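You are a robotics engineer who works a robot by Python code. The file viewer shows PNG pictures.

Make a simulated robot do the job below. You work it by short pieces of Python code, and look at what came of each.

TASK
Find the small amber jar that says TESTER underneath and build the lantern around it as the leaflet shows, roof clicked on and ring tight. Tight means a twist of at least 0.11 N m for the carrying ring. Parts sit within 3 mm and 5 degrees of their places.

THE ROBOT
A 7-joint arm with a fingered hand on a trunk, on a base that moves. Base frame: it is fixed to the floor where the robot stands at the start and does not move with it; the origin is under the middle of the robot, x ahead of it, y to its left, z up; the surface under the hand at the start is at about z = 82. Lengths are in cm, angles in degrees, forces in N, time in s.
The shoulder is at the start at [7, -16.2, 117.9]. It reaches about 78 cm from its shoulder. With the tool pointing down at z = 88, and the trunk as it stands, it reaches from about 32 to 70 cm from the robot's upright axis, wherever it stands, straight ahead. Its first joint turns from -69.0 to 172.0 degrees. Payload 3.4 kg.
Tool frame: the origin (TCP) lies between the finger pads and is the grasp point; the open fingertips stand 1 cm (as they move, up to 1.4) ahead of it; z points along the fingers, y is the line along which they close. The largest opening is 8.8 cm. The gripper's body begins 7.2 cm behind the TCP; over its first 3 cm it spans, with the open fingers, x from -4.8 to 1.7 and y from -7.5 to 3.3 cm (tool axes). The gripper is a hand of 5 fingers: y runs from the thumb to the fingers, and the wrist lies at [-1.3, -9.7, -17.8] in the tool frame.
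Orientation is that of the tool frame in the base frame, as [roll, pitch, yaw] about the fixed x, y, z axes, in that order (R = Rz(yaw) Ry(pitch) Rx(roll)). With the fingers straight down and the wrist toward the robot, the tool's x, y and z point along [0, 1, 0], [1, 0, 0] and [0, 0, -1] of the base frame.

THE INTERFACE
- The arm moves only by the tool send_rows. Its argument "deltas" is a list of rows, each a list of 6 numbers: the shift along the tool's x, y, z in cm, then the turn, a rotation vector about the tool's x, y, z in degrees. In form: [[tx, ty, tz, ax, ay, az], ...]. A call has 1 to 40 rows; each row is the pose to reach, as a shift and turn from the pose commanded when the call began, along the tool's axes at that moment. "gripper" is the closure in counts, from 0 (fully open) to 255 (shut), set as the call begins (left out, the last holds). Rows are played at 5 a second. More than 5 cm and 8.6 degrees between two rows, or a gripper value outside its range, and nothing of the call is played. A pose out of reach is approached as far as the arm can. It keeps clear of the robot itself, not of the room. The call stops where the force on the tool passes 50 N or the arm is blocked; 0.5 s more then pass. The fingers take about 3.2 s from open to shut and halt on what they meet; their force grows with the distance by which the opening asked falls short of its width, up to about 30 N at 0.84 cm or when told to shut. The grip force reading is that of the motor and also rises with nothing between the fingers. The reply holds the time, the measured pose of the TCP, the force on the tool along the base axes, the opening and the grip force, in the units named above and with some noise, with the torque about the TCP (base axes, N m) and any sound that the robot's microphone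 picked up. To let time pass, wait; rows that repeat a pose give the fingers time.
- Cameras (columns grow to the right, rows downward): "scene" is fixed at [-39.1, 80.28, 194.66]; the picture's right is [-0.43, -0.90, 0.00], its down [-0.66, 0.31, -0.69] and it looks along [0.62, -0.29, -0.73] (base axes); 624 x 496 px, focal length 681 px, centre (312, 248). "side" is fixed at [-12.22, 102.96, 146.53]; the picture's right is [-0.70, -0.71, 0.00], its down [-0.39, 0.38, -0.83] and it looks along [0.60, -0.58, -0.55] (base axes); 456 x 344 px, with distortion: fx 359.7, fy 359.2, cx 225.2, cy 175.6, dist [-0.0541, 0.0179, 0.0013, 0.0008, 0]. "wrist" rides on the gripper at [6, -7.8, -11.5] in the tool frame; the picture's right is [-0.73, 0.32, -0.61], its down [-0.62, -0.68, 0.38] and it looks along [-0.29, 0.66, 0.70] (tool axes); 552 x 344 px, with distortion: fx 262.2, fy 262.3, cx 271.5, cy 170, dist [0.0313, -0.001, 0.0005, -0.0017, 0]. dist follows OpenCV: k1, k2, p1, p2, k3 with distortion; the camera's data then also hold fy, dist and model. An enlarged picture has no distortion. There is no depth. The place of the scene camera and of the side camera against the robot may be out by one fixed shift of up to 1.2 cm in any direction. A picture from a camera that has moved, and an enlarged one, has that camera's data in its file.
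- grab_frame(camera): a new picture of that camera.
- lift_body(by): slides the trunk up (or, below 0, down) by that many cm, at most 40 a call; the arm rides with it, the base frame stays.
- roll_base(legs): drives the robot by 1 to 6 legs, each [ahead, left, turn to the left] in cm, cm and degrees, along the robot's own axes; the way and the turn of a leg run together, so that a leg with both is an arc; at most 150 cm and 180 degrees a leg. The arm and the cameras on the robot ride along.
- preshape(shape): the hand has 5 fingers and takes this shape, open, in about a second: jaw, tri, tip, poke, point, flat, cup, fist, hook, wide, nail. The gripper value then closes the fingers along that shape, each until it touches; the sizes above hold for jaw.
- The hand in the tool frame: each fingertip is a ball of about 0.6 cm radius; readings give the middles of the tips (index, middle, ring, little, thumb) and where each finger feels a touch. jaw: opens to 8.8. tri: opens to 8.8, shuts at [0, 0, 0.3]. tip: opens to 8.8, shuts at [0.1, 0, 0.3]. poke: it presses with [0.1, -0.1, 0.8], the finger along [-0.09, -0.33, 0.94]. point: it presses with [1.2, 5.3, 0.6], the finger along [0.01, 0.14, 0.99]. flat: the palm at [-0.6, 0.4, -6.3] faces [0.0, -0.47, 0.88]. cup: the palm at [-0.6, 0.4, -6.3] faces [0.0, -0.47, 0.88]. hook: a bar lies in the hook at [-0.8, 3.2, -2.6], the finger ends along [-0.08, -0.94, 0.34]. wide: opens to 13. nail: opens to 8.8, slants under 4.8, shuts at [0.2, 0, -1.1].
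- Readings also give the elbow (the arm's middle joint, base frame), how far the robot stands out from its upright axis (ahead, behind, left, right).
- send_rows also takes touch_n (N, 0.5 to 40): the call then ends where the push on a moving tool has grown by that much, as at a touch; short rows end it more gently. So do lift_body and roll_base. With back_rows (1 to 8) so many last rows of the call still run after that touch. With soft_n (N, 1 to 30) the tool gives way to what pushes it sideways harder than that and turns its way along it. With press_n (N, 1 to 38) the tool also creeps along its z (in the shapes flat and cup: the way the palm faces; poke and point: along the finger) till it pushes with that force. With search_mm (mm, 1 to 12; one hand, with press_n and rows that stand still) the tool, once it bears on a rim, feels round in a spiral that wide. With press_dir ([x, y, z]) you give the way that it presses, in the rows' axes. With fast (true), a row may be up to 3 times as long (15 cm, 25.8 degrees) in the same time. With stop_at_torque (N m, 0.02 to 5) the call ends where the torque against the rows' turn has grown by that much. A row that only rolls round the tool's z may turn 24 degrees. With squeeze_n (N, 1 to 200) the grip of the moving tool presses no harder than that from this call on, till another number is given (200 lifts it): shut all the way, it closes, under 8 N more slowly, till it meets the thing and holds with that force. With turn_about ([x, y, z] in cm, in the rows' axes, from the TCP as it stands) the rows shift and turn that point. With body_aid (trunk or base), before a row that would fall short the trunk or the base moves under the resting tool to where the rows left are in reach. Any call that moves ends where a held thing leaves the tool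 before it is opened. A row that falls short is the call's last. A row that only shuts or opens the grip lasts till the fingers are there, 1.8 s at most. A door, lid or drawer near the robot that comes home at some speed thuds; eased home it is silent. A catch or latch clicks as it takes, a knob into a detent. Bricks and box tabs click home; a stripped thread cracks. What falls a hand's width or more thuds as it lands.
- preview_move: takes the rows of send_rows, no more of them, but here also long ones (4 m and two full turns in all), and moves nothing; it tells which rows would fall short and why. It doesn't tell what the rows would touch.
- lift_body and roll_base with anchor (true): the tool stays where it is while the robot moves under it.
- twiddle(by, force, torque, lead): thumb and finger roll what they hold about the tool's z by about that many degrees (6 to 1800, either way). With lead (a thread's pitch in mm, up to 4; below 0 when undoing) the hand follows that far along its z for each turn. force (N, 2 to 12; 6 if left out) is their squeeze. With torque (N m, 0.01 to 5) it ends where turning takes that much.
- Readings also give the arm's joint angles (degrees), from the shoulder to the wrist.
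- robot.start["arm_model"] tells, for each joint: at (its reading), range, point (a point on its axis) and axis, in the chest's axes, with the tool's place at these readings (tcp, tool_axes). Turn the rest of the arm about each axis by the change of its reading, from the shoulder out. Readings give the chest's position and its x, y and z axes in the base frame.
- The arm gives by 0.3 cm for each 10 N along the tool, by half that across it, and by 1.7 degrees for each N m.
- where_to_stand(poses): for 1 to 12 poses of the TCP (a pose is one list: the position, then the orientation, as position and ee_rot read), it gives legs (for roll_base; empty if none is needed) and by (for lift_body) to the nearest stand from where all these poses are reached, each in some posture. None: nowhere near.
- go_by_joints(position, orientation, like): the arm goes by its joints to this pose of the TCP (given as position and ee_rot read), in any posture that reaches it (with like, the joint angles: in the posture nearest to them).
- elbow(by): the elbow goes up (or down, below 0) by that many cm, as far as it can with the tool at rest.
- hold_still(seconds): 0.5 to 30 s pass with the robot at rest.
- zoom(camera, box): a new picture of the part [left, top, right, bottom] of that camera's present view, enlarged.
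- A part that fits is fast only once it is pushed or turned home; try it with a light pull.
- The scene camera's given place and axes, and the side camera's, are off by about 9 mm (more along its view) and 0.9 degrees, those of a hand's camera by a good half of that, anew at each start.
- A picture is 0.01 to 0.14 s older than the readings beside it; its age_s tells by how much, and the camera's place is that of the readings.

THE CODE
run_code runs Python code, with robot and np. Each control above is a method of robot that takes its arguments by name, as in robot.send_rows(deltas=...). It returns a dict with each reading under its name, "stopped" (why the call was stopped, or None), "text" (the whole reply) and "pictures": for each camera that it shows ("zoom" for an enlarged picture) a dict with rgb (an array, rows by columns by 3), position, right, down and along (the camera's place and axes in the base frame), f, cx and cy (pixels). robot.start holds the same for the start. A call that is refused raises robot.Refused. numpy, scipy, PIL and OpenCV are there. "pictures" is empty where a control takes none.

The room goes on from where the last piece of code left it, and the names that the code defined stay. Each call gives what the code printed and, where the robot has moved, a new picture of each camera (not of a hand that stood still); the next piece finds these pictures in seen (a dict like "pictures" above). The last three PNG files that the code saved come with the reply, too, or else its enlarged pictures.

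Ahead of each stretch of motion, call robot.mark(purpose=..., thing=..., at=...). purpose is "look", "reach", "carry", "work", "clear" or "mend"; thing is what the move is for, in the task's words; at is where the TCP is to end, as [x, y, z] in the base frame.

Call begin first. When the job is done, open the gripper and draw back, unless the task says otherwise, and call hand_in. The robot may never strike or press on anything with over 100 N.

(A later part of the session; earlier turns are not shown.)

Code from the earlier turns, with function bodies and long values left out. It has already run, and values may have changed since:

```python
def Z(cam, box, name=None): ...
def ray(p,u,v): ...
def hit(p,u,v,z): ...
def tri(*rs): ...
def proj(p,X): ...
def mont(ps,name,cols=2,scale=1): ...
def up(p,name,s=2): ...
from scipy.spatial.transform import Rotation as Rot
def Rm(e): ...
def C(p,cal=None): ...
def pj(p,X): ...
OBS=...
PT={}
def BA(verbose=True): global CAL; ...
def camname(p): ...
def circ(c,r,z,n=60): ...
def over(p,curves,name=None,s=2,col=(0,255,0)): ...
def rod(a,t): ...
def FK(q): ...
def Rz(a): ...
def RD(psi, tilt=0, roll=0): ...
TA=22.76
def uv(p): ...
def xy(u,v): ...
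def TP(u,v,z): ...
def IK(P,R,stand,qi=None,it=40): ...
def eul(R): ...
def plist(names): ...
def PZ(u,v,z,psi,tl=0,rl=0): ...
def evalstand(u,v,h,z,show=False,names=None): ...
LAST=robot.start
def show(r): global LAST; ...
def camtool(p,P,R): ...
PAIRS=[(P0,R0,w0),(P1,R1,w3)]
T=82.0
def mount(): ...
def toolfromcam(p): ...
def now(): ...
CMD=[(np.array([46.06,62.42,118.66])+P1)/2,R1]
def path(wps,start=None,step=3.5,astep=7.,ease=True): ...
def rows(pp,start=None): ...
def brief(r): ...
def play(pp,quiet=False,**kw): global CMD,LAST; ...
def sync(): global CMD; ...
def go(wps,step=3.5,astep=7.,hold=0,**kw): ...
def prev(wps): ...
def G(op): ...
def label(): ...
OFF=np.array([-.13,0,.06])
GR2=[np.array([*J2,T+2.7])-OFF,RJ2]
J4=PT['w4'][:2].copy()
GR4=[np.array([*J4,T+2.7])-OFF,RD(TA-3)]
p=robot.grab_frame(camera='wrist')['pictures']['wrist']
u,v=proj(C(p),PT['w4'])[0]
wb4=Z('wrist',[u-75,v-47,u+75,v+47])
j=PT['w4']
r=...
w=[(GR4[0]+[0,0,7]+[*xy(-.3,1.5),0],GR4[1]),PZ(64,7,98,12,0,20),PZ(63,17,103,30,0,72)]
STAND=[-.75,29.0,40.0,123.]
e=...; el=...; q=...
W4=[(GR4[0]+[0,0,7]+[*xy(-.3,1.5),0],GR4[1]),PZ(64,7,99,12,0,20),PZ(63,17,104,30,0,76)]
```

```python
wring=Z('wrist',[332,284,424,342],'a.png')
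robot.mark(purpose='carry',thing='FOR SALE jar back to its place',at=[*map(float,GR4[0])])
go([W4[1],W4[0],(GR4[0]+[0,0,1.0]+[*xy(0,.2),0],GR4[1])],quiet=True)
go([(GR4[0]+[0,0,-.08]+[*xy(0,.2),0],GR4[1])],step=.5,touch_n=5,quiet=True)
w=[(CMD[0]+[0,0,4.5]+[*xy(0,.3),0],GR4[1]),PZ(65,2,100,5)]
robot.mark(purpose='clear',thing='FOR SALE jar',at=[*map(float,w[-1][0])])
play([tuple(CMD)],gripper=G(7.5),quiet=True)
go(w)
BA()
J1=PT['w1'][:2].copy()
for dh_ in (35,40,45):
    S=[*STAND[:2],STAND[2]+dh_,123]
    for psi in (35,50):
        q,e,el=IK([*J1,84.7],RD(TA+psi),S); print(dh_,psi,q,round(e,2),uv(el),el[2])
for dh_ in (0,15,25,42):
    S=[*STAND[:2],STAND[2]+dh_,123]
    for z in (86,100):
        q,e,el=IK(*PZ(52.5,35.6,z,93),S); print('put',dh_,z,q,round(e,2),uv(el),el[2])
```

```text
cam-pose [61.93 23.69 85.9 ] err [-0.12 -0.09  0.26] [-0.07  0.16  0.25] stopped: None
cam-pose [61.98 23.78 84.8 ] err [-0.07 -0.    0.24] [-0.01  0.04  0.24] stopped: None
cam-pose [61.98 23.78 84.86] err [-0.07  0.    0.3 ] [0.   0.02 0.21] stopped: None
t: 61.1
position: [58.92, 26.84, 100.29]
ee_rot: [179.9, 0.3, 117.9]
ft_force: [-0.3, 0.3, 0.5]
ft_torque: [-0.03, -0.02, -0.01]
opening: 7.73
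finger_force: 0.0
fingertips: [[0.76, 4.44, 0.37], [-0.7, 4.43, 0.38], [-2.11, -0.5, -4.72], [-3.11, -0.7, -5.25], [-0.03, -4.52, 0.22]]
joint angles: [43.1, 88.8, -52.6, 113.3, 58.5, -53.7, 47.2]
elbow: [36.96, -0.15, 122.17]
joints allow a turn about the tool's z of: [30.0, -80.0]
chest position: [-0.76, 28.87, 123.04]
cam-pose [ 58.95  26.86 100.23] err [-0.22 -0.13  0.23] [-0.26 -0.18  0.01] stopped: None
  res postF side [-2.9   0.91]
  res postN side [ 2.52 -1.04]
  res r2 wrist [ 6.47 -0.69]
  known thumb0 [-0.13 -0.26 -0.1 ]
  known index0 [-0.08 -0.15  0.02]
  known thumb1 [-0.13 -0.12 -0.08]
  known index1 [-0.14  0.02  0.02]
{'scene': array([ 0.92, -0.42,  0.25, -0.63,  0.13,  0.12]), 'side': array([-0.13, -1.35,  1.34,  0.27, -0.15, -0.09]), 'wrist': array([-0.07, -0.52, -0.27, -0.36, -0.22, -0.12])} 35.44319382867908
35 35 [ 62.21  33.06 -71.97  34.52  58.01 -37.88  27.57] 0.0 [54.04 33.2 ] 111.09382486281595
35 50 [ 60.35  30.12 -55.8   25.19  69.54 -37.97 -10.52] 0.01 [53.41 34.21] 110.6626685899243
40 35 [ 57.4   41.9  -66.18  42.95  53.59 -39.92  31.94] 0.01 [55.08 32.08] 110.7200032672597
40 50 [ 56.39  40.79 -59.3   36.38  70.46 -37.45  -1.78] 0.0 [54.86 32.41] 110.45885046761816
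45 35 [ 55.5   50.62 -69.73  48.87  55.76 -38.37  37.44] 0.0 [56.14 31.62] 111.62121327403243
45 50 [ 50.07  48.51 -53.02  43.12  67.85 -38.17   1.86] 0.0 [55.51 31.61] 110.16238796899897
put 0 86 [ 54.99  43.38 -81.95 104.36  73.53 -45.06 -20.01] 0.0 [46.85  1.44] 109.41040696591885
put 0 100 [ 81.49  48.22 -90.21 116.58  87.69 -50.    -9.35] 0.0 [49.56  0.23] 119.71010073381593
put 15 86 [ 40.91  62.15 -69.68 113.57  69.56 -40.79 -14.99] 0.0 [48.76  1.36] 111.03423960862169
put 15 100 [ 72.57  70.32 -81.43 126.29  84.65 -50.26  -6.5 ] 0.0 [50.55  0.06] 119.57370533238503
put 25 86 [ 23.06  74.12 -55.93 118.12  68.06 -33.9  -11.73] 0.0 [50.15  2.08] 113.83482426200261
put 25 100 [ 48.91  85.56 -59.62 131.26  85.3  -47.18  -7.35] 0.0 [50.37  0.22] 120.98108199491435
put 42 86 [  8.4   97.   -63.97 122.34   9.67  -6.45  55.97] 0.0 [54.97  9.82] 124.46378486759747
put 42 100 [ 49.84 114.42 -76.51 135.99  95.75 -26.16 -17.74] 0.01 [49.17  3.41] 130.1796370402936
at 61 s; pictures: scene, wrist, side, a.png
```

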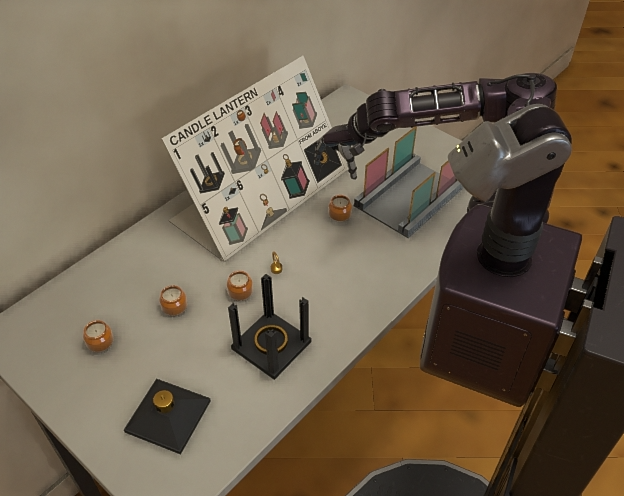

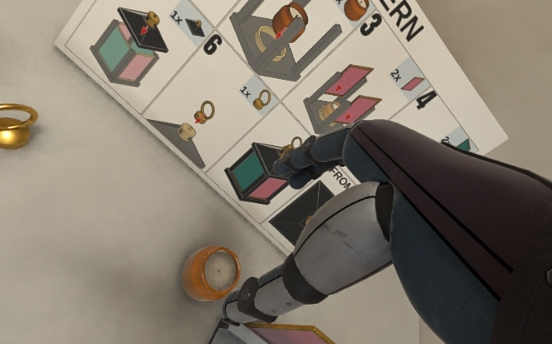

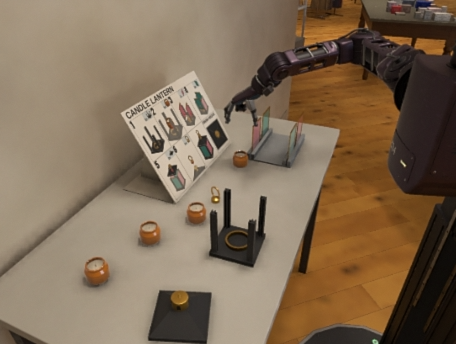

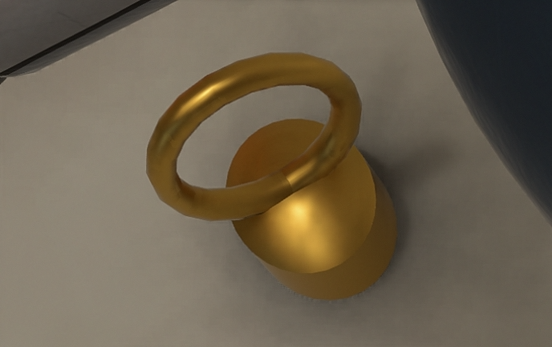

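```python
wring2=Z('wrist',[0,98,92,156])
RJ1=RD(TA+45)
robot.mark(purpose='reach',thing='last small amber jar',at=[*map(float,J1),84.7])
def roll(legs,**kw):
    global CMD,LAST,STAND
    r=robot.roll_base(legs=legs,**kw); LAST=r; brief(r); print(r['robot x, y, heading'])
    Pn,Rn=now()
    CMD=[(Pn+np.array(r['position']))/2,Rot.from_matrix([Rn,Rm(r['ee_rot'])]).mean().as_matrix()]
    STAND=[*r['chest position'][:2],r['robot x, y, heading'][2],r['chest position'][2]]
    return r
r=roll([[0,0,36]])
GR1=[np.array([*J1,T+2.85]),RJ1]
w=[(GR1[0]+[0,0,8]+[*xy(-1.5,-2.5),0],RJ1),(GR1[0]+[0,0,4.5],RJ1)]
prev(w+[tuple(GR1)])
go(w)
p=robot.grab_frame(camera='wrist')['pictures']['wrist']
u,v=proj(C(p),PT['w1'])[0]; wb1=Z('wrist',[u-75,v-47,u+75,v+47])
j=PT['w1'];over(wb1,[circ(j,2.7,T+3.0),circ(j,2.2,T+4.4),[j]],'a.png');
```

```text
t: 63.3
position: [48.97, 62.42, 100.15]
ee_rot: [180.0, 0.3, 153.7]
ft_force: [0.0, -0.4, 0.2]
ft_torque: [-0.01, 0.02, 0.01]
opening: 7.73
finger_force: 0.0
fingertips: [[0.76, 4.44, 0.37], [-0.7, 4.43, 0.38], [-2.11, -0.5, -4.72], [-3.11, -0.7, -5.25], [-0.03, -4.52, 0.22]]
joint angles: [43.0, 88.8, -52.6, 113.2, 58.5, -53.7, 47.1]
elbow: [47.31, 27.92, 122.2]
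chest position: [-0.63, 28.94, 123.08]
[-1.1, 29.2, 75.8]
every row is in reach
fingertips at the last pose, as now bent (base frame): [[51.0, 87.9, 84.5], [52.4, 87.3, 84.5], [51.8, 82.3, 89.6], [52.7, 81.7, 90.1], [48.4, 79.3, 84.7]]
t: 65.3
position: [50.26, 83.55, 89.35]
ee_rot: [-179.8, 0.2, 157.6]
ft_force: [0.6, 0.4, -0.8]
ft_torque: [0.04, 0.04, 0.0]
opening: 7.73
finger_force: 0.0
fingertips: [[0.76, 4.44, 0.37], [-0.7, 4.43, 0.38], [-2.11, -0.5, -4.72], [-3.11, -0.7, -5.25], [-0.03, -4.52, 0.22]]
joint angles: [58.4, 38.7, -52.9, 46.3, 54.0, -48.1, 12.4]
elbow: [38.93, 49.13, 111.34]
joints allow a turn about the tool's z of: [60.0, -20.0]
chest position: [-0.7, 29.15, 123.05]
cam-pose [50.24 83.5  89.26] err [ 0.16 -0.01 -0.09] [-0.25 -0.04 -0.18] stopped: None
at 65 s; pictures: scene, wrist, side, a.png
```

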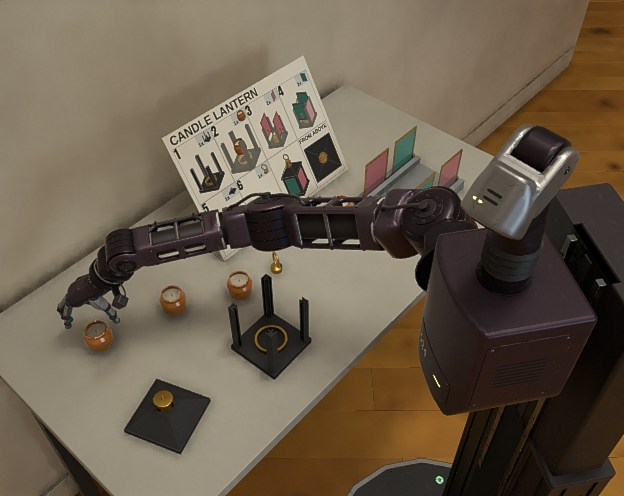

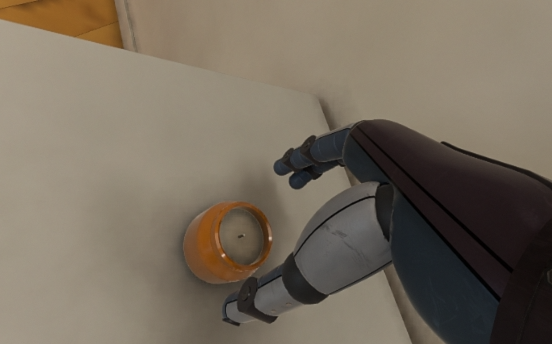

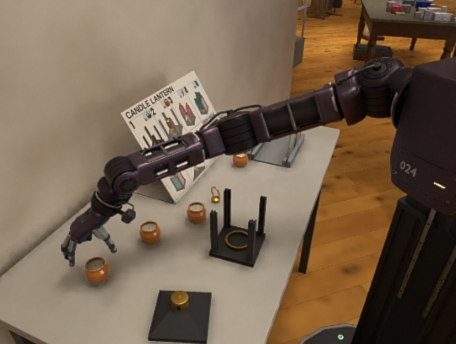

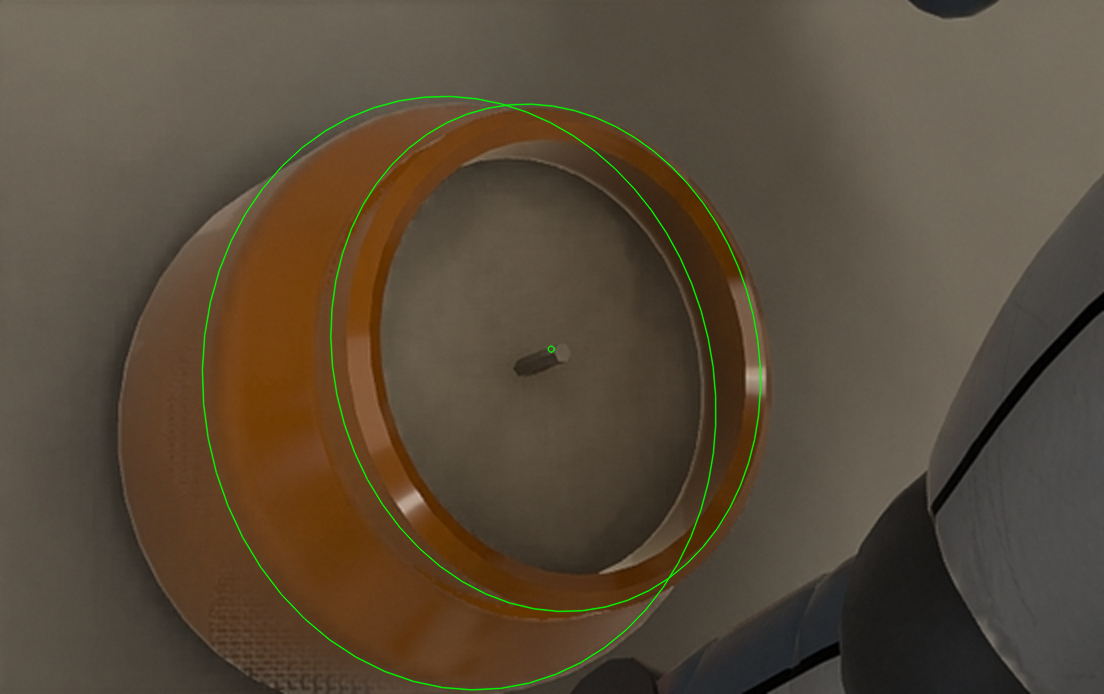

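```python
OBS['w1'].append((wb1,281,176.5))
GR1[0]=GR1[0]+[-.08,0,0]
go([tuple(GR1)],step=2,quiet=True)
r=play([tuple(CMD)],gripper=255,squeeze_n=14)
PG1=now()
if r['finger_force']>10 and 4.2<r['opening']<5:
    w=[(GR1[0]+[0,0,6],GR1[1]),PZ(76,56.5,97,47,0,22),PZ(72,54,103,50,0,70)]
    robot.mark(purpose='look',thing='underside of the last jar',at=[*map(float,w[-1][0])])
    go(w); lab=label()
```

```text
cam-pose [50.01 83.42 84.99] err [ 0.   -0.09  0.14] [-0.19 -0.11 -0.24] stopped: None
t: 69.2
position: [50.05, 83.36, 84.85]
ee_rot: [-179.9, 0.2, 157.5]
ft_force: [1.2, 0.5, -0.1]
mean force: [-0.19, 0.15, -0.06]
ft_torque: [0.01, -0.01, -0.01]
opening: 4.57
finger_force: 14.1
fingertips: [[0.66, 2.86, 0.29], [-0.72, 2.99, 0.35], [-2.14, -0.6, -5.1], [-3.02, -0.53, -5.52], [-0.01, -3.03, 0.28]]
touch: [[0.63, 2.63, 0.3], [-0.73, 2.72, 0.24], -, -, [-0.06, -2.57, 0.25]]
joint angles: [56.4, 33.9, -52.0, 36.3, 55.4, -41.1, 6.9]
elbow: [36.99, 50.79, 109.77]
joints allow a turn about the tool's z of: [50.0, 0.0]
chest position: [-0.67, 29.11, 123.15]
cam-pose [49.99 83.47 84.95] err [-0.02 -0.04  0.1 ] [-0.2  -0.11 -0.21] stopped: None
t: 72.3
position: [45.57, 77.72, 103.11]
ee_rot: [179.8, -70.0, 162.8]
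ft_force: [-0.3, -0.7, -0.8]
ft_torque: [-0.03, -0.01, 0.01]
opening: 4.53
finger_force: 14.2
fingertips: [[0.66, 2.86, 0.29], [-0.72, 2.99, 0.35], [-2.07, -0.43, -5.53], [-3.11, -0.42, -5.94], [-0.01, -3.03, 0.28]]
touch: [[0.59, 2.62, 0.32], [-0.67, 2.7, 0.33], -, -, [0.12, -2.64, 0.4]]
joint angles: [44.5, 47.0, -18.3, 46.0, 118.3, -70.0, -5.2]
elbow: [42.05, 43.15, 109.3]
joints allow a turn about the tool's z of: [60.0, -10.0]
chest position: [-0.62, 29.07, 123.14]
cam-pose [ 45.48  77.77 103.07] err [-0.03  0.12  0.07] [ 0.08 -0.01 -0.21] stopped: None
at 72 s; pictures: scene, wrist, side, a.png
```

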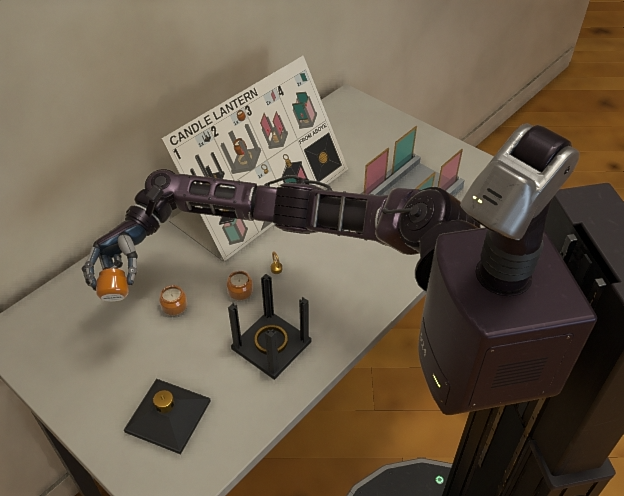

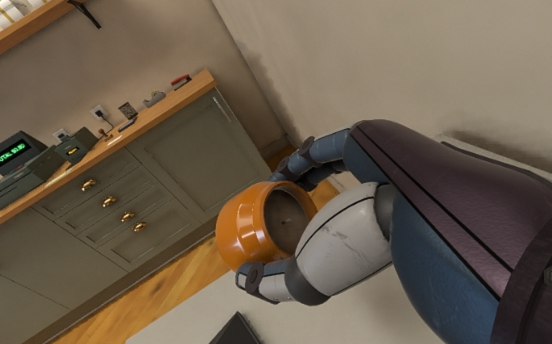

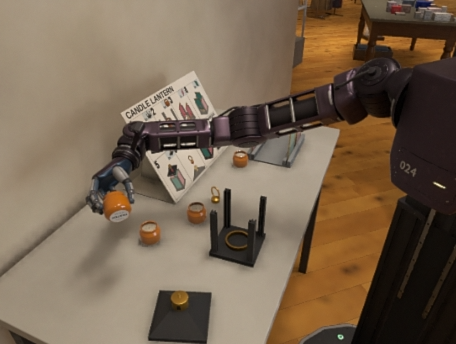

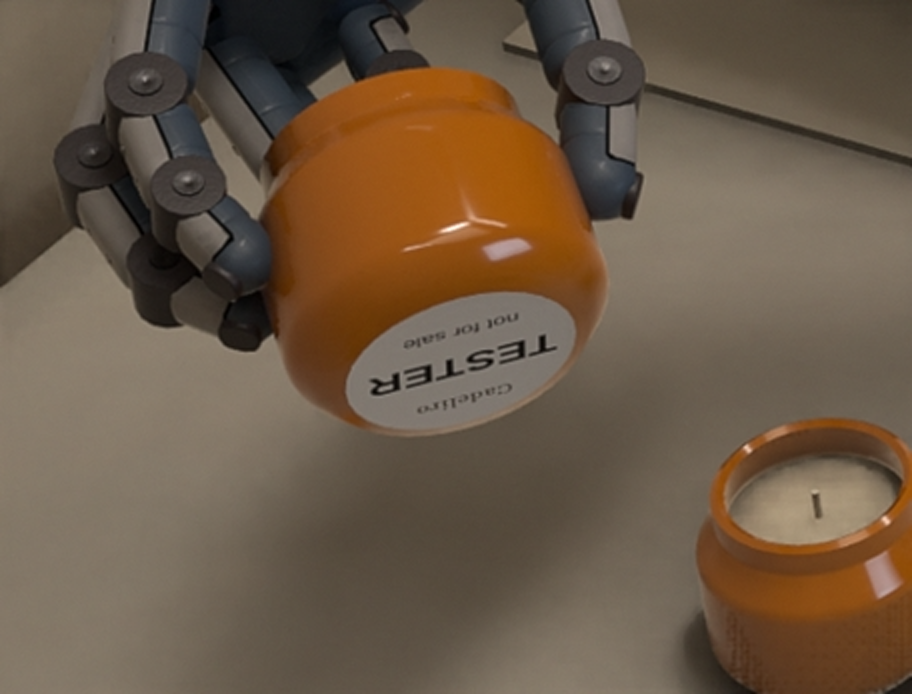

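```python
BA()
LC=np.mean([PT[n] for n in ['postF','postR','postL','postN']],0); ZT=LC[2]
def ang(a): return np.degrees(np.arctan2(a[1],a[0]))
LA=np.mean([ang(PT['postF']-PT['postR']),ang(PT['postL']-PT['postN']),ang(PT['postL']-PT['postF'])-90,ang(PT['postN']-PT['postR'])-90,ang(PT['baseL']-PT['baseN']),ang(PT['baseN']-PT['baseR'])-90])
print(LC,LA,PT['baseN'],(PT['baseL']+PT['baseR'])/2)
RP=RD(LA+70)
robot.mark(purpose='carry',thing='TESTER jar into the lantern base',at=[float(LC[0]),float(LC[1]),86.1])
r=roll([[0,0,-15]])
w=[PZ(66,36.5,103,52,0,30),(np.array([LC[0],LC[1],100.5]),RP)]
prev(w+[(np.array([LC[0],LC[1],86]),RP)])
go(w)
```

```text
res postF side [-2.82  0.92]
  res postN side [ 2.53 -0.99]
  res r2 wrist [ 6.03 -0.89]
  known thumb0 [-0.15 -0.28 -0.1 ]
  known index0 [-0.09 -0.18  0.02]
  known thumb1 [-0.12 -0.13 -0.07]
  known index1 [-0.14 -0.    0.03]
{'scene': array([ 0.8 , -0.32,  0.36, -0.58,  0.18,  0.17]), 'side': array([-0.19, -1.35,  1.44,  0.3 , -0.12, -0.04]), 'wrist': array([-0.08, -0.51, -0.27, -0.39, -0.12, -0.08])} 36.33171182929298
[34.73 52.98 95.46] 25.857314919963773 [27.21 55.53 83.38] [34.69 52.97 83.38]
t: 73.7
position: [56.59, 63.89, 103.1]
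ee_rot: [-179.9, -69.8, 147.4]
ft_force: [-0.3, 0.2, -1.5]
ft_torque: [-0.02, -0.02, 0.0]
opening: 4.53
finger_force: 14.0
fingertips: [[0.66, 2.86, 0.29], [-0.72, 2.99, 0.35], [-2.07, -0.43, -5.53], [-3.11, -0.42, -5.94], [-0.01, -3.03, 0.28]]
touch: [[0.61, 2.61, 0.29], [-0.64, 2.76, 0.3], -, -, [0.0, -2.6, 0.33]]
joint angles: [44.6, 47.1, -18.4, 46.0, 118.2, -70.1, -5.1]
elbow: [44.24, 31.24, 109.56]
chest position: [-0.59, 29.07, 123.14]
[-1.12, 29.34, 60.7]
every row is in reach
fingertips at the last pose, as now bent (base frame): [[33.7, 55.7, 85.6], [35.1, 56.0, 85.6], [36.8, 52.7, 91.4], [37.8, 52.8, 91.8], [35.0, 49.9, 85.5]]
t: 77.3
position: [34.56, 52.86, 100.24]
ee_rot: [179.9, -0.1, -174.3]
ft_force: [0.6, -0.1, -1.4]
ft_torque: [-0.01, 0.01, 0.02]
opening: 4.53
finger_force: 13.9
fingertips: [[0.66, 2.86, 0.29], [-0.72, 2.99, 0.35], [-2.07, -0.43, -5.53], [-3.11, -0.42, -5.94], [-0.01, -3.03, 0.28]]
touch: [[0.59, 2.63, 0.39], [-0.74, 2.75, 0.31], -, -, [-0.01, -2.53, 0.25]]
joint angles: [27.2, 73.4, -32.4, 137.7, 63.6, -63.3, 22.2]
elbow: [45.21, 18.86, 115.09]
joints allow a turn about the tool's z of: [20.0, -200.0]
chest position: [-0.79, 28.95, 123.02]
cam-pose [ 34.48  52.96 100.26] err [-0.25 -0.02 -0.24] [ 0.03  0.07 -0.06] stopped: None
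at 77 s; pictures: scene, wrist, side
```

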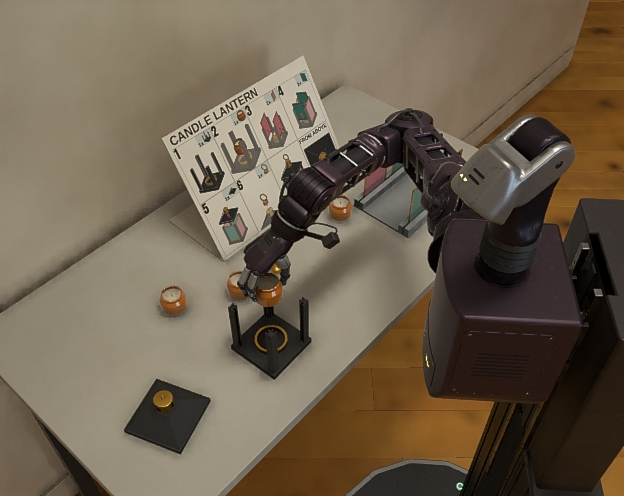

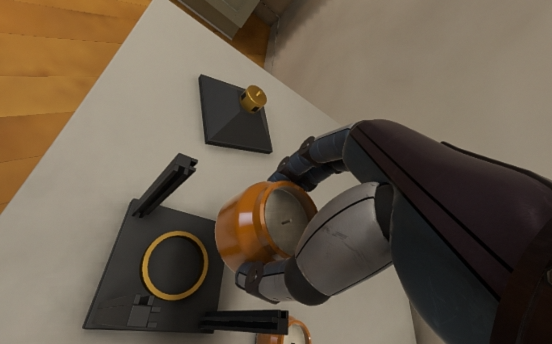

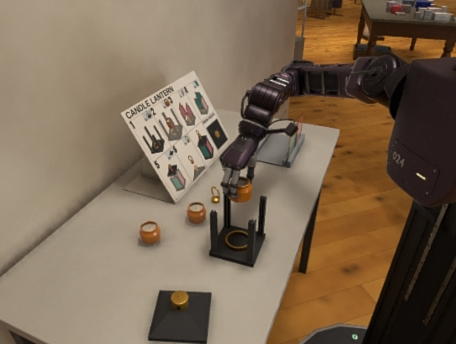

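```python
def gam(p,g=.6):
    q=dict(p); q['rgb']=(255*(p['rgb']/255.)**g).astype(np.uint8); return q
def L2W(pts): 
    pts=np.atleast_2d(np.array(pts,float)); return pts@Rz(LA).T+[LC[0],LC[1],0]
HS=4.79; ZB=83.3
def rect(x0,x1,y0,y1,z): return [[x0,y0,z],[x1,y0,z],[x1,y1,z],[x0,y1,z],[x0,y0,z]]
def lantern(ring=True):
    cs=[L2W(rect(-5.65,5.65,-5.65,5.65,ZB))]
    for sx in (1,-1):
        for sy in (1,-1):
            a=HS
            for rc in [(a-.5,a+.5,a-.5,a+.5),(a-1,a-.5,a-.5,a-.2),(a-1,a-.5,a+.2,a+.5),(a-.5,a-.2,a-1,a-.5),(a+.2,a+.5,a-1,a-.5)]:
                cs.append(L2W(rect(sx*rc[0],sx*rc[1],sy*rc[2],sy*rc[3],ZT)))
    if ring: cs+=[circ(LC,2.8,ZB+1.0),circ(LC,3.25,ZB+1.0)]
    return cs
wl=Z('wrist',[40,145,340,340]); over(gam(wl),lantern(),'a.png')
wj=Z('wrist',[200,165,360,290])
wro=Z('wrist',[175,70,310,158])
Pn,Rn=now()
def jar(P,R,d=(0,0)):
    return [ (circ(d,r,z))@R.T+P for r,z in ((2.62,2.4),(2.62,0),(2.2,-1.55))]+[[P+R@[d[0],d[1],-1.3]]]
over(wj,jar(Pn,Rn),'b.png')
over(gam(wro),[[PT[n]] for n in ['r1','r2','r3','r4','stud']],'c.png');
```

```text
at 77 s; pictures: a.png, b.png, c.png
```

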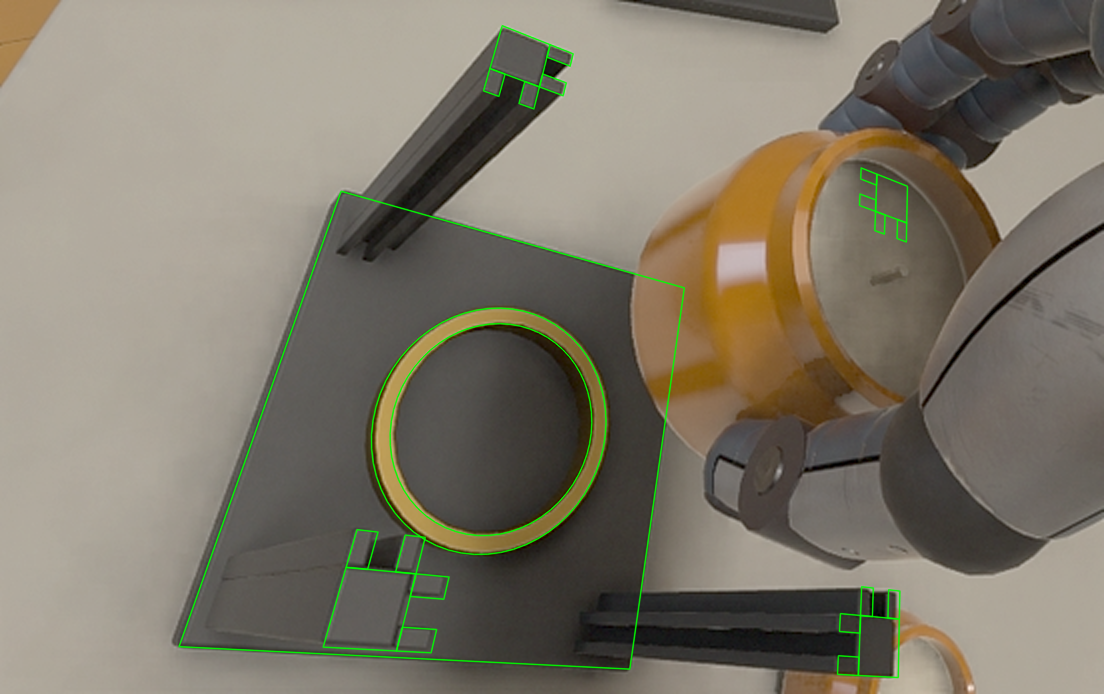

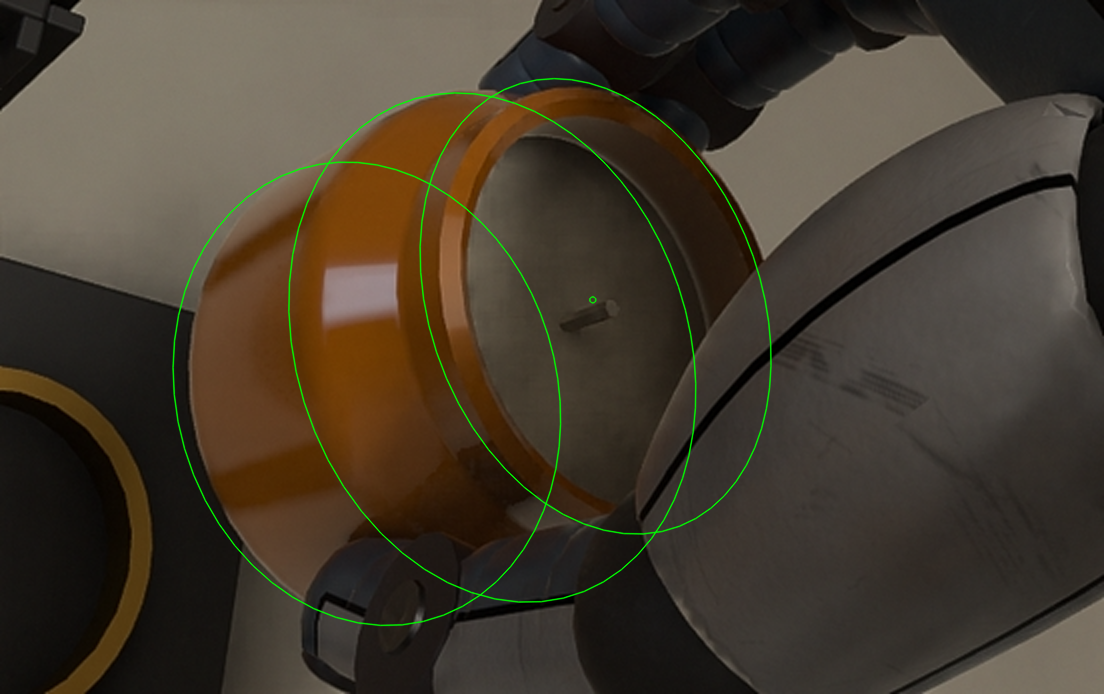

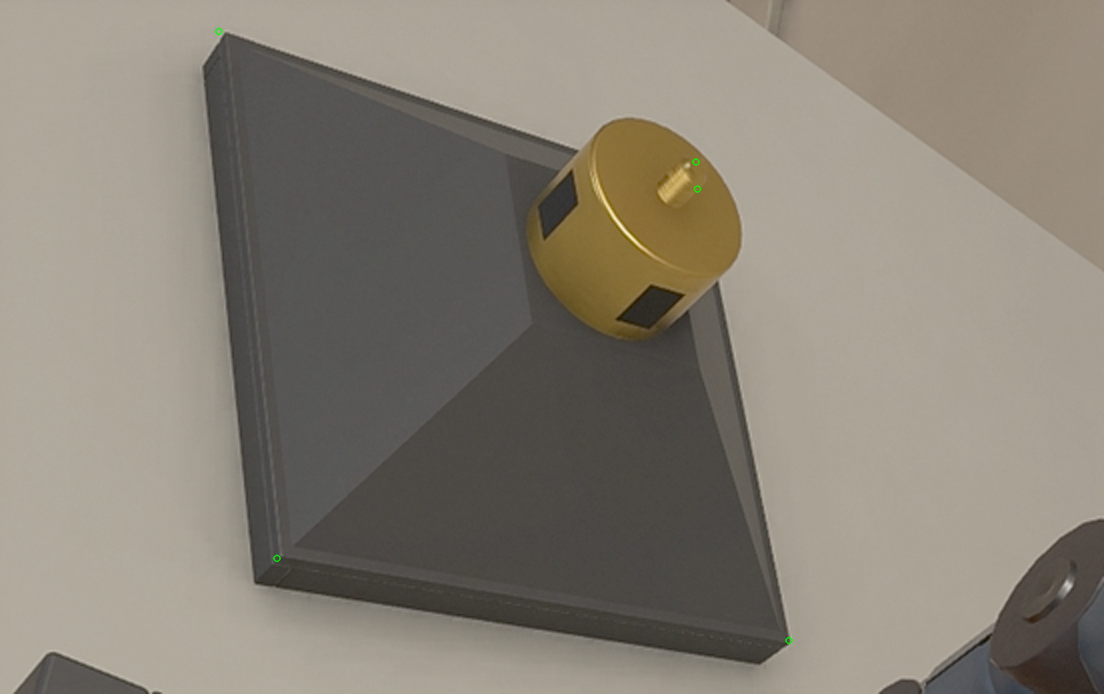

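```python
def hitT(p,u,v,P,R,axis,val):
    o,d=ray(C(p),u,v); o=R.T@(o-P); d=R.T@d; return o+d*(val-o[axis])/d[axis]
print(hitT(wj,305.3,153.8,Pn,Rn,2,-1.3), mount()[0], len(PAIRS))
print(np.std([camtool(p,P,R)[0] for P,R,p in PAIRS],0))
def ZA(cam,X,k=6,name=None):
    p=robot.grab_frame(camera=cam)['pictures'][cam]; H,W=p['rgb'].shape[:2]
    u,v=proj(C(p),np.array(X,float))[0]; a,b=W/k/2,H/k/2
    u=np.clip(u,a,W-a);v=np.clip(v,b,H-b)
    return Z(cam,[float(u-a),float(v-b),float(u+a),float(v+b)],name)
a=ZA('side',Pn+[0,0,-2]);b=ZA('scene',Pn+[0,0,-2])
over(gam(a),jar(Pn,Rn)+lantern(),'a.png');over(gam(b),jar(Pn,Rn)+lantern(),'b.png');
```

```text
[-0.24  0.06 -1.3 ] [  5.96  -7.89 -11.4 ] 29
[0.09 0.06 0.08]
at 77 s; pictures: a.png, b.png
```

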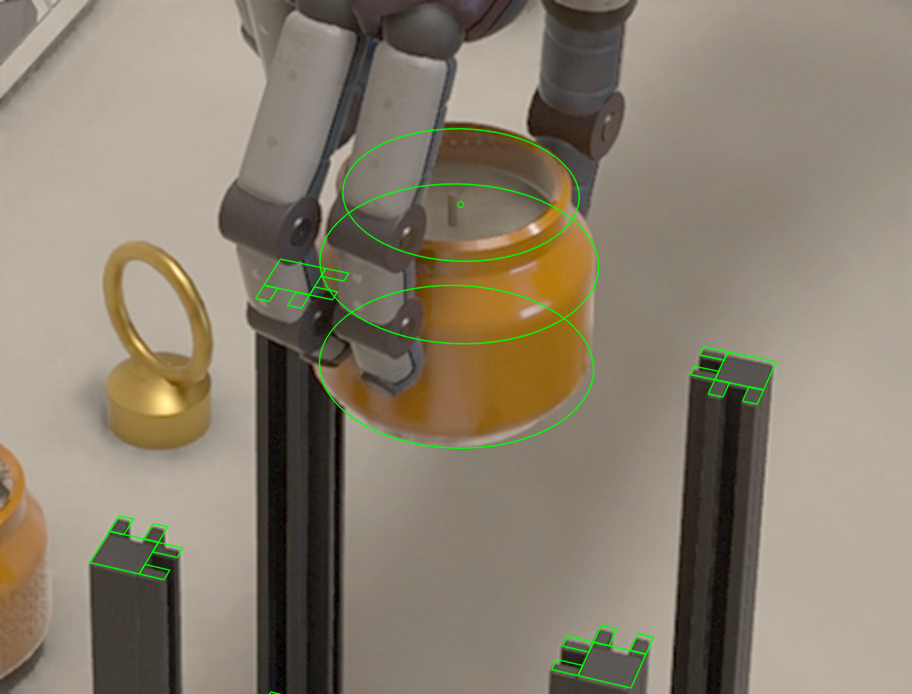

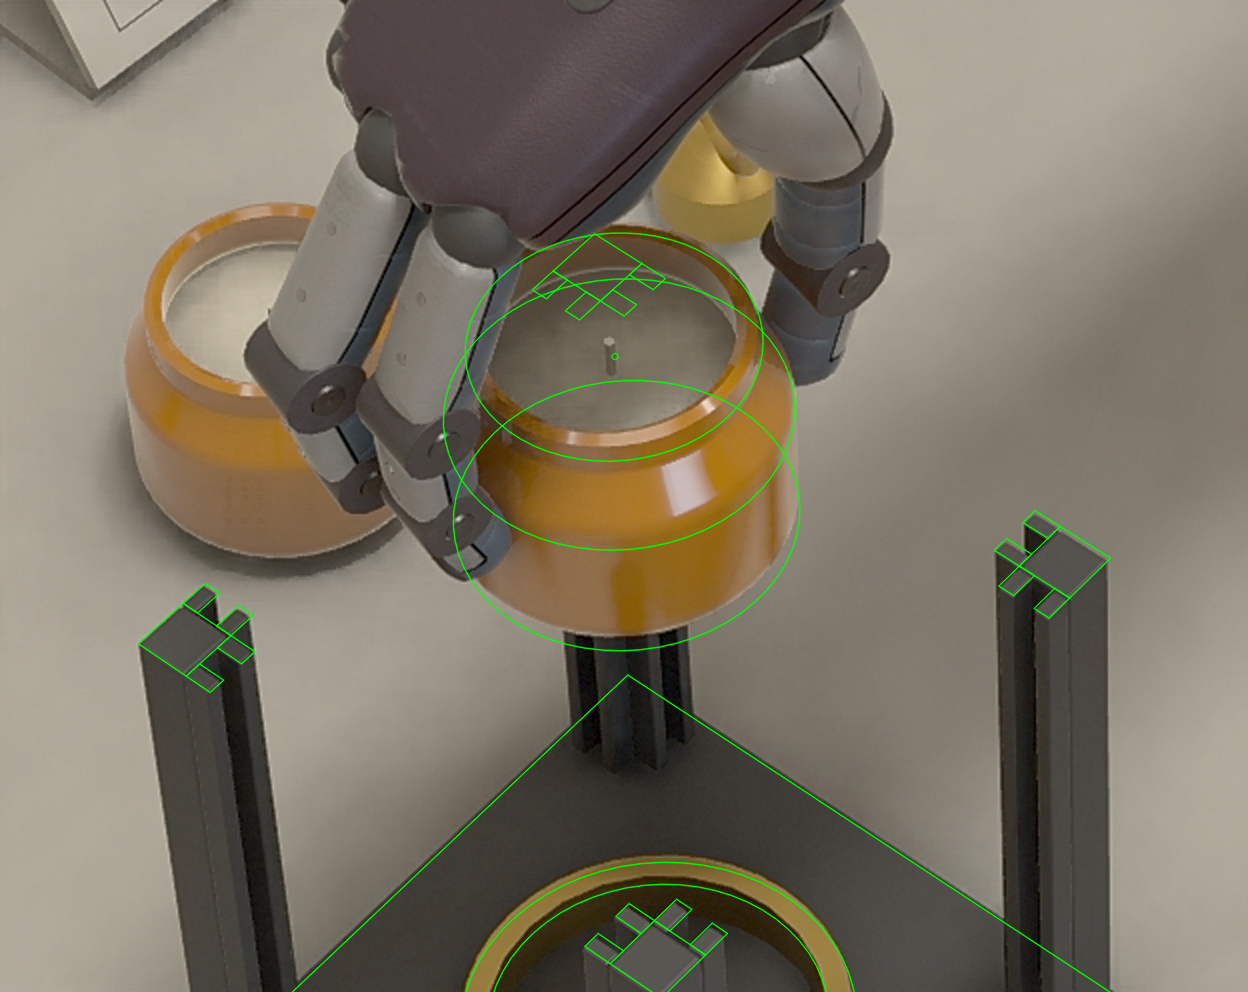

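```python
JO=np.array([-.23,.05,0])
e=LC-(Pn+Rn@JO); e[2]=87.9-Pn[2]; print(e)
r=go([(CMD[0]+e,CMD[1])],step=2.5,touch_n=3)
Pn,Rn=now(); print('jar-seat',(Pn+Rn@JO-LC)[:2])
a=ZA('side',Pn+[0,0,3],4);b=ZA('scene',Pn+[0,0,3],5);c=ZA('wrist',Pn+[0,0,-2],2.5)
over(gam(a),jar(Pn,Rn,JO)+lantern(),'a.png');over(gam(b),[],'b.png');over(gam(c),jar(Pn,Rn,JO)+lantern()[-2:],'c.png');
```

```text
[  0.02  -0.05 -12.36]
t: 82.7
position: [34.65, 52.91, 87.87]
ee_rot: [179.9, -0.1, -174.3]
ft_force: [0.2, 0.5, -1.3]
ft_torque: [-0.02, -0.05, -0.01]
opening: 4.53
finger_force: 14.0
fingertips: [[0.66, 2.86, 0.29], [-0.72, 2.99, 0.35], [-2.07, -0.43, -5.53], [-3.11, -0.42, -5.94], [-0.01, -3.03, 0.28]]
touch: [[0.59, 2.65, 0.29], [-0.71, 2.66, 0.26], -, -, [0.02, -2.57, 0.23]]
joint angles: [13.0, 66.0, -40.2, 126.2, 44.9, -49.0, 18.3]
elbow: [43.02, 18.25, 109.89]
joints allow a turn about the tool's z of: [40.0, -220.0]
chest position: [-0.8, 28.95, 123.02]
cam-pose [34.59 52.8  87.96] err [-0.16 -0.13 -0.18] [ 0.13  0.08 -0.12] stopped: None
jar-seat [ 0.09 -0.11]
at 83 s; pictures: scene, wrist, side, a.png, b.png, c.png
```

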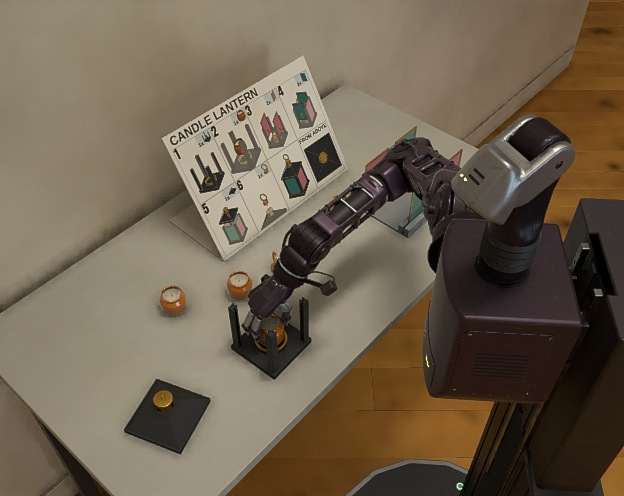

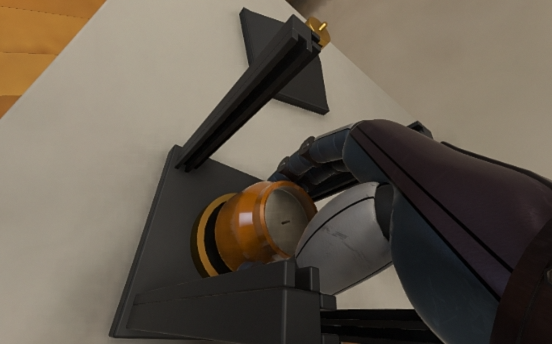

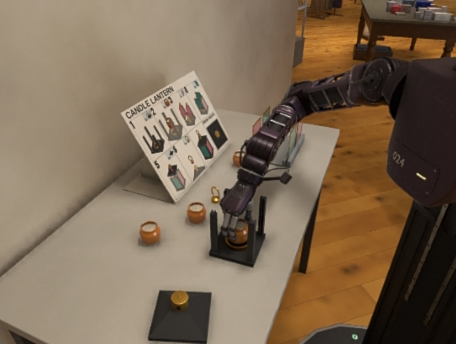

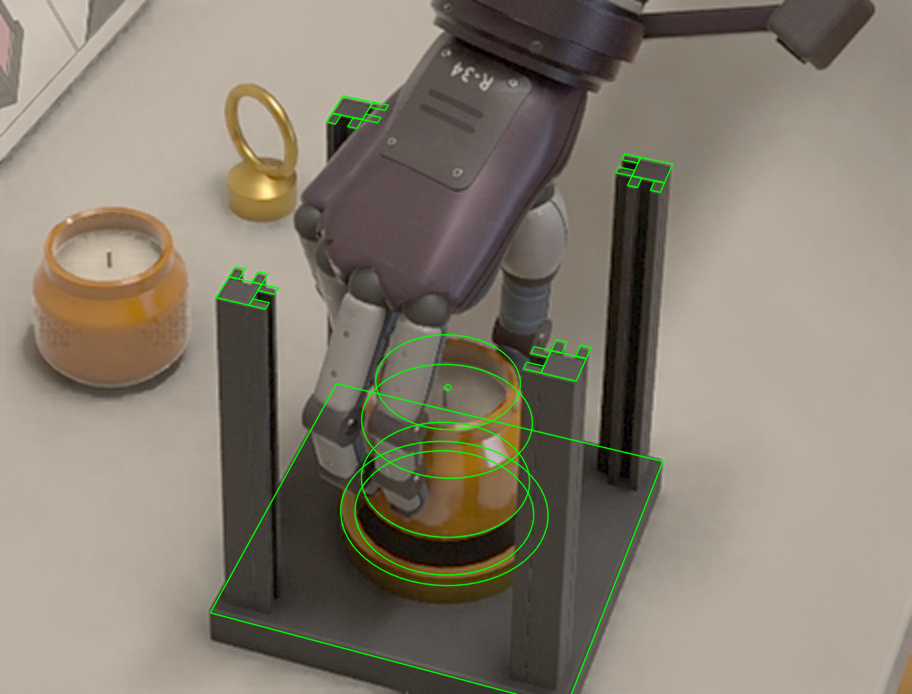

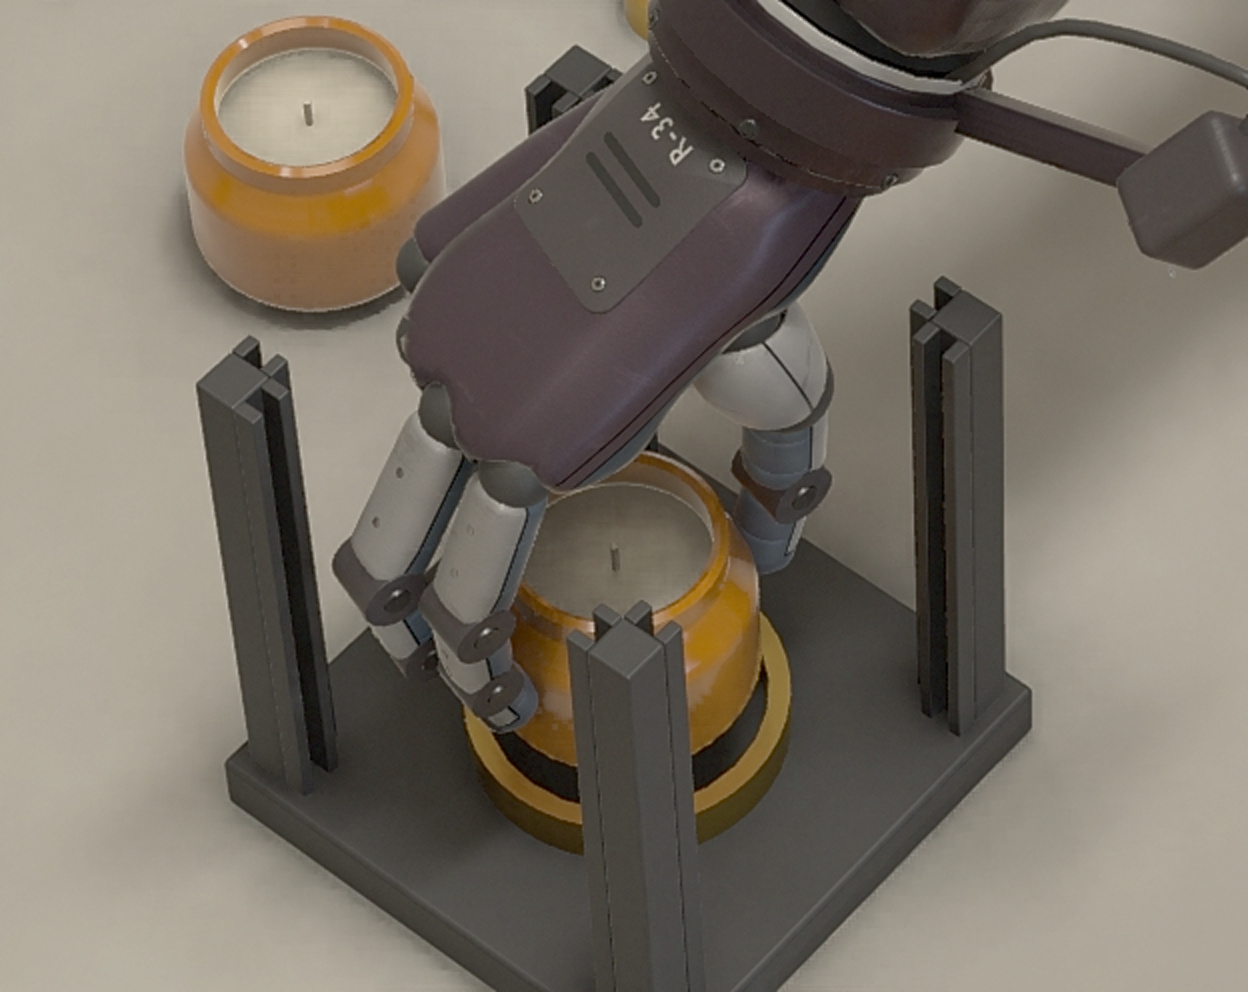

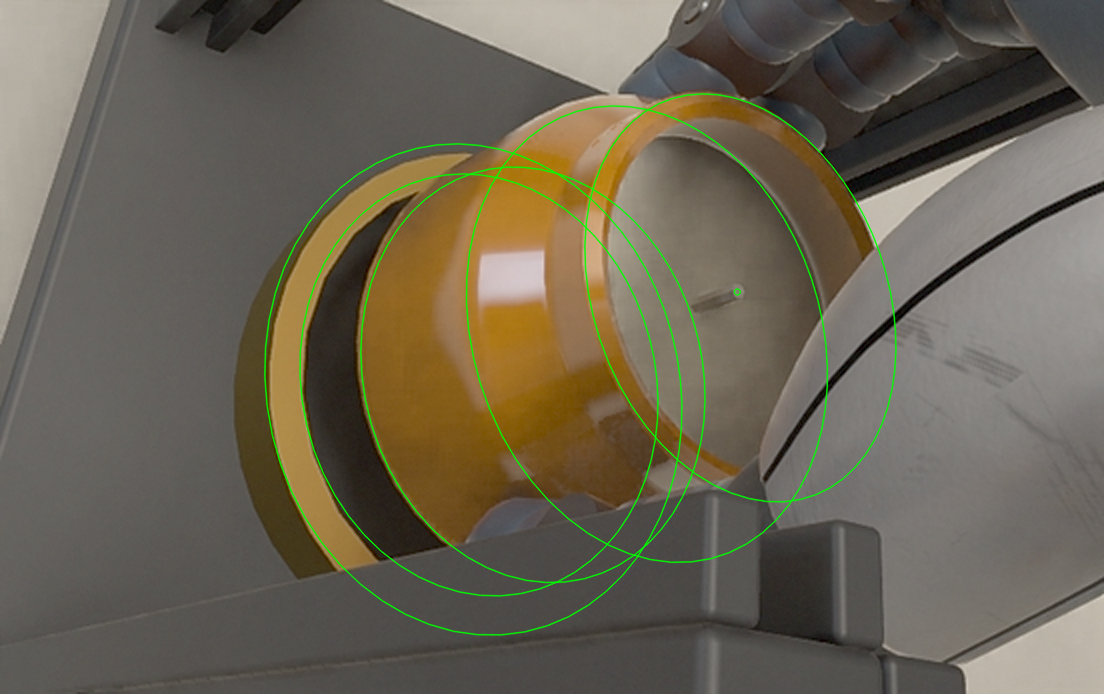

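```python
r=go([(CMD[0]+[-.02,.02,-2.05],CMD[1])],step=.3,touch_n=3)
Pn,Rn=now()
a=ZA('side',Pn+[0,0,2],5);over(gam(a),lantern()[:-2],'a.png');
```

```text
t: 84.8
position: [34.62, 53.03, 86.29]
ee_rot: [179.9, 0.0, -174.3]
ft_force: [-0.4, 0.8, -0.8]
ft_torque: [-0.03, 0.01, -0.01]
opening: 4.55
finger_force: 14.1
fingertips: [[0.66, 2.86, 0.29], [-0.72, 2.99, 0.35], [-2.07, -0.43, -5.53], [-3.11, -0.42, -5.94], [-0.01, -3.03, 0.28]]
touch: [[0.63, 2.56, 0.3], [-0.66, 2.7, 0.27], -, -, [0.03, -2.56, 0.33]]
joint angles: [11.8, 64.6, -41.0, 123.8, 43.3, -47.3, 17.3]
elbow: [42.81, 18.41, 108.63]
joints allow a turn about the tool's z of: [40.0, -230.0]
chest position: [-0.81, 28.94, 123.02]
stopped in row 7: the force on the tool changed by as much as was asked; the commanded pose now lies on the row's line, as far along as the tool got
cam-pose [34.5  52.96 86.15] err [-0.22  0.01  0.06] [ 0.11  0.14 -0.  ] stopped: stopped in row 7: the force on the tool changed by as much as was asked; the commanded pose now lies on the row's line, as far along as the tool got
at 85 s; pictures: scene, wrist, side, a.png
```

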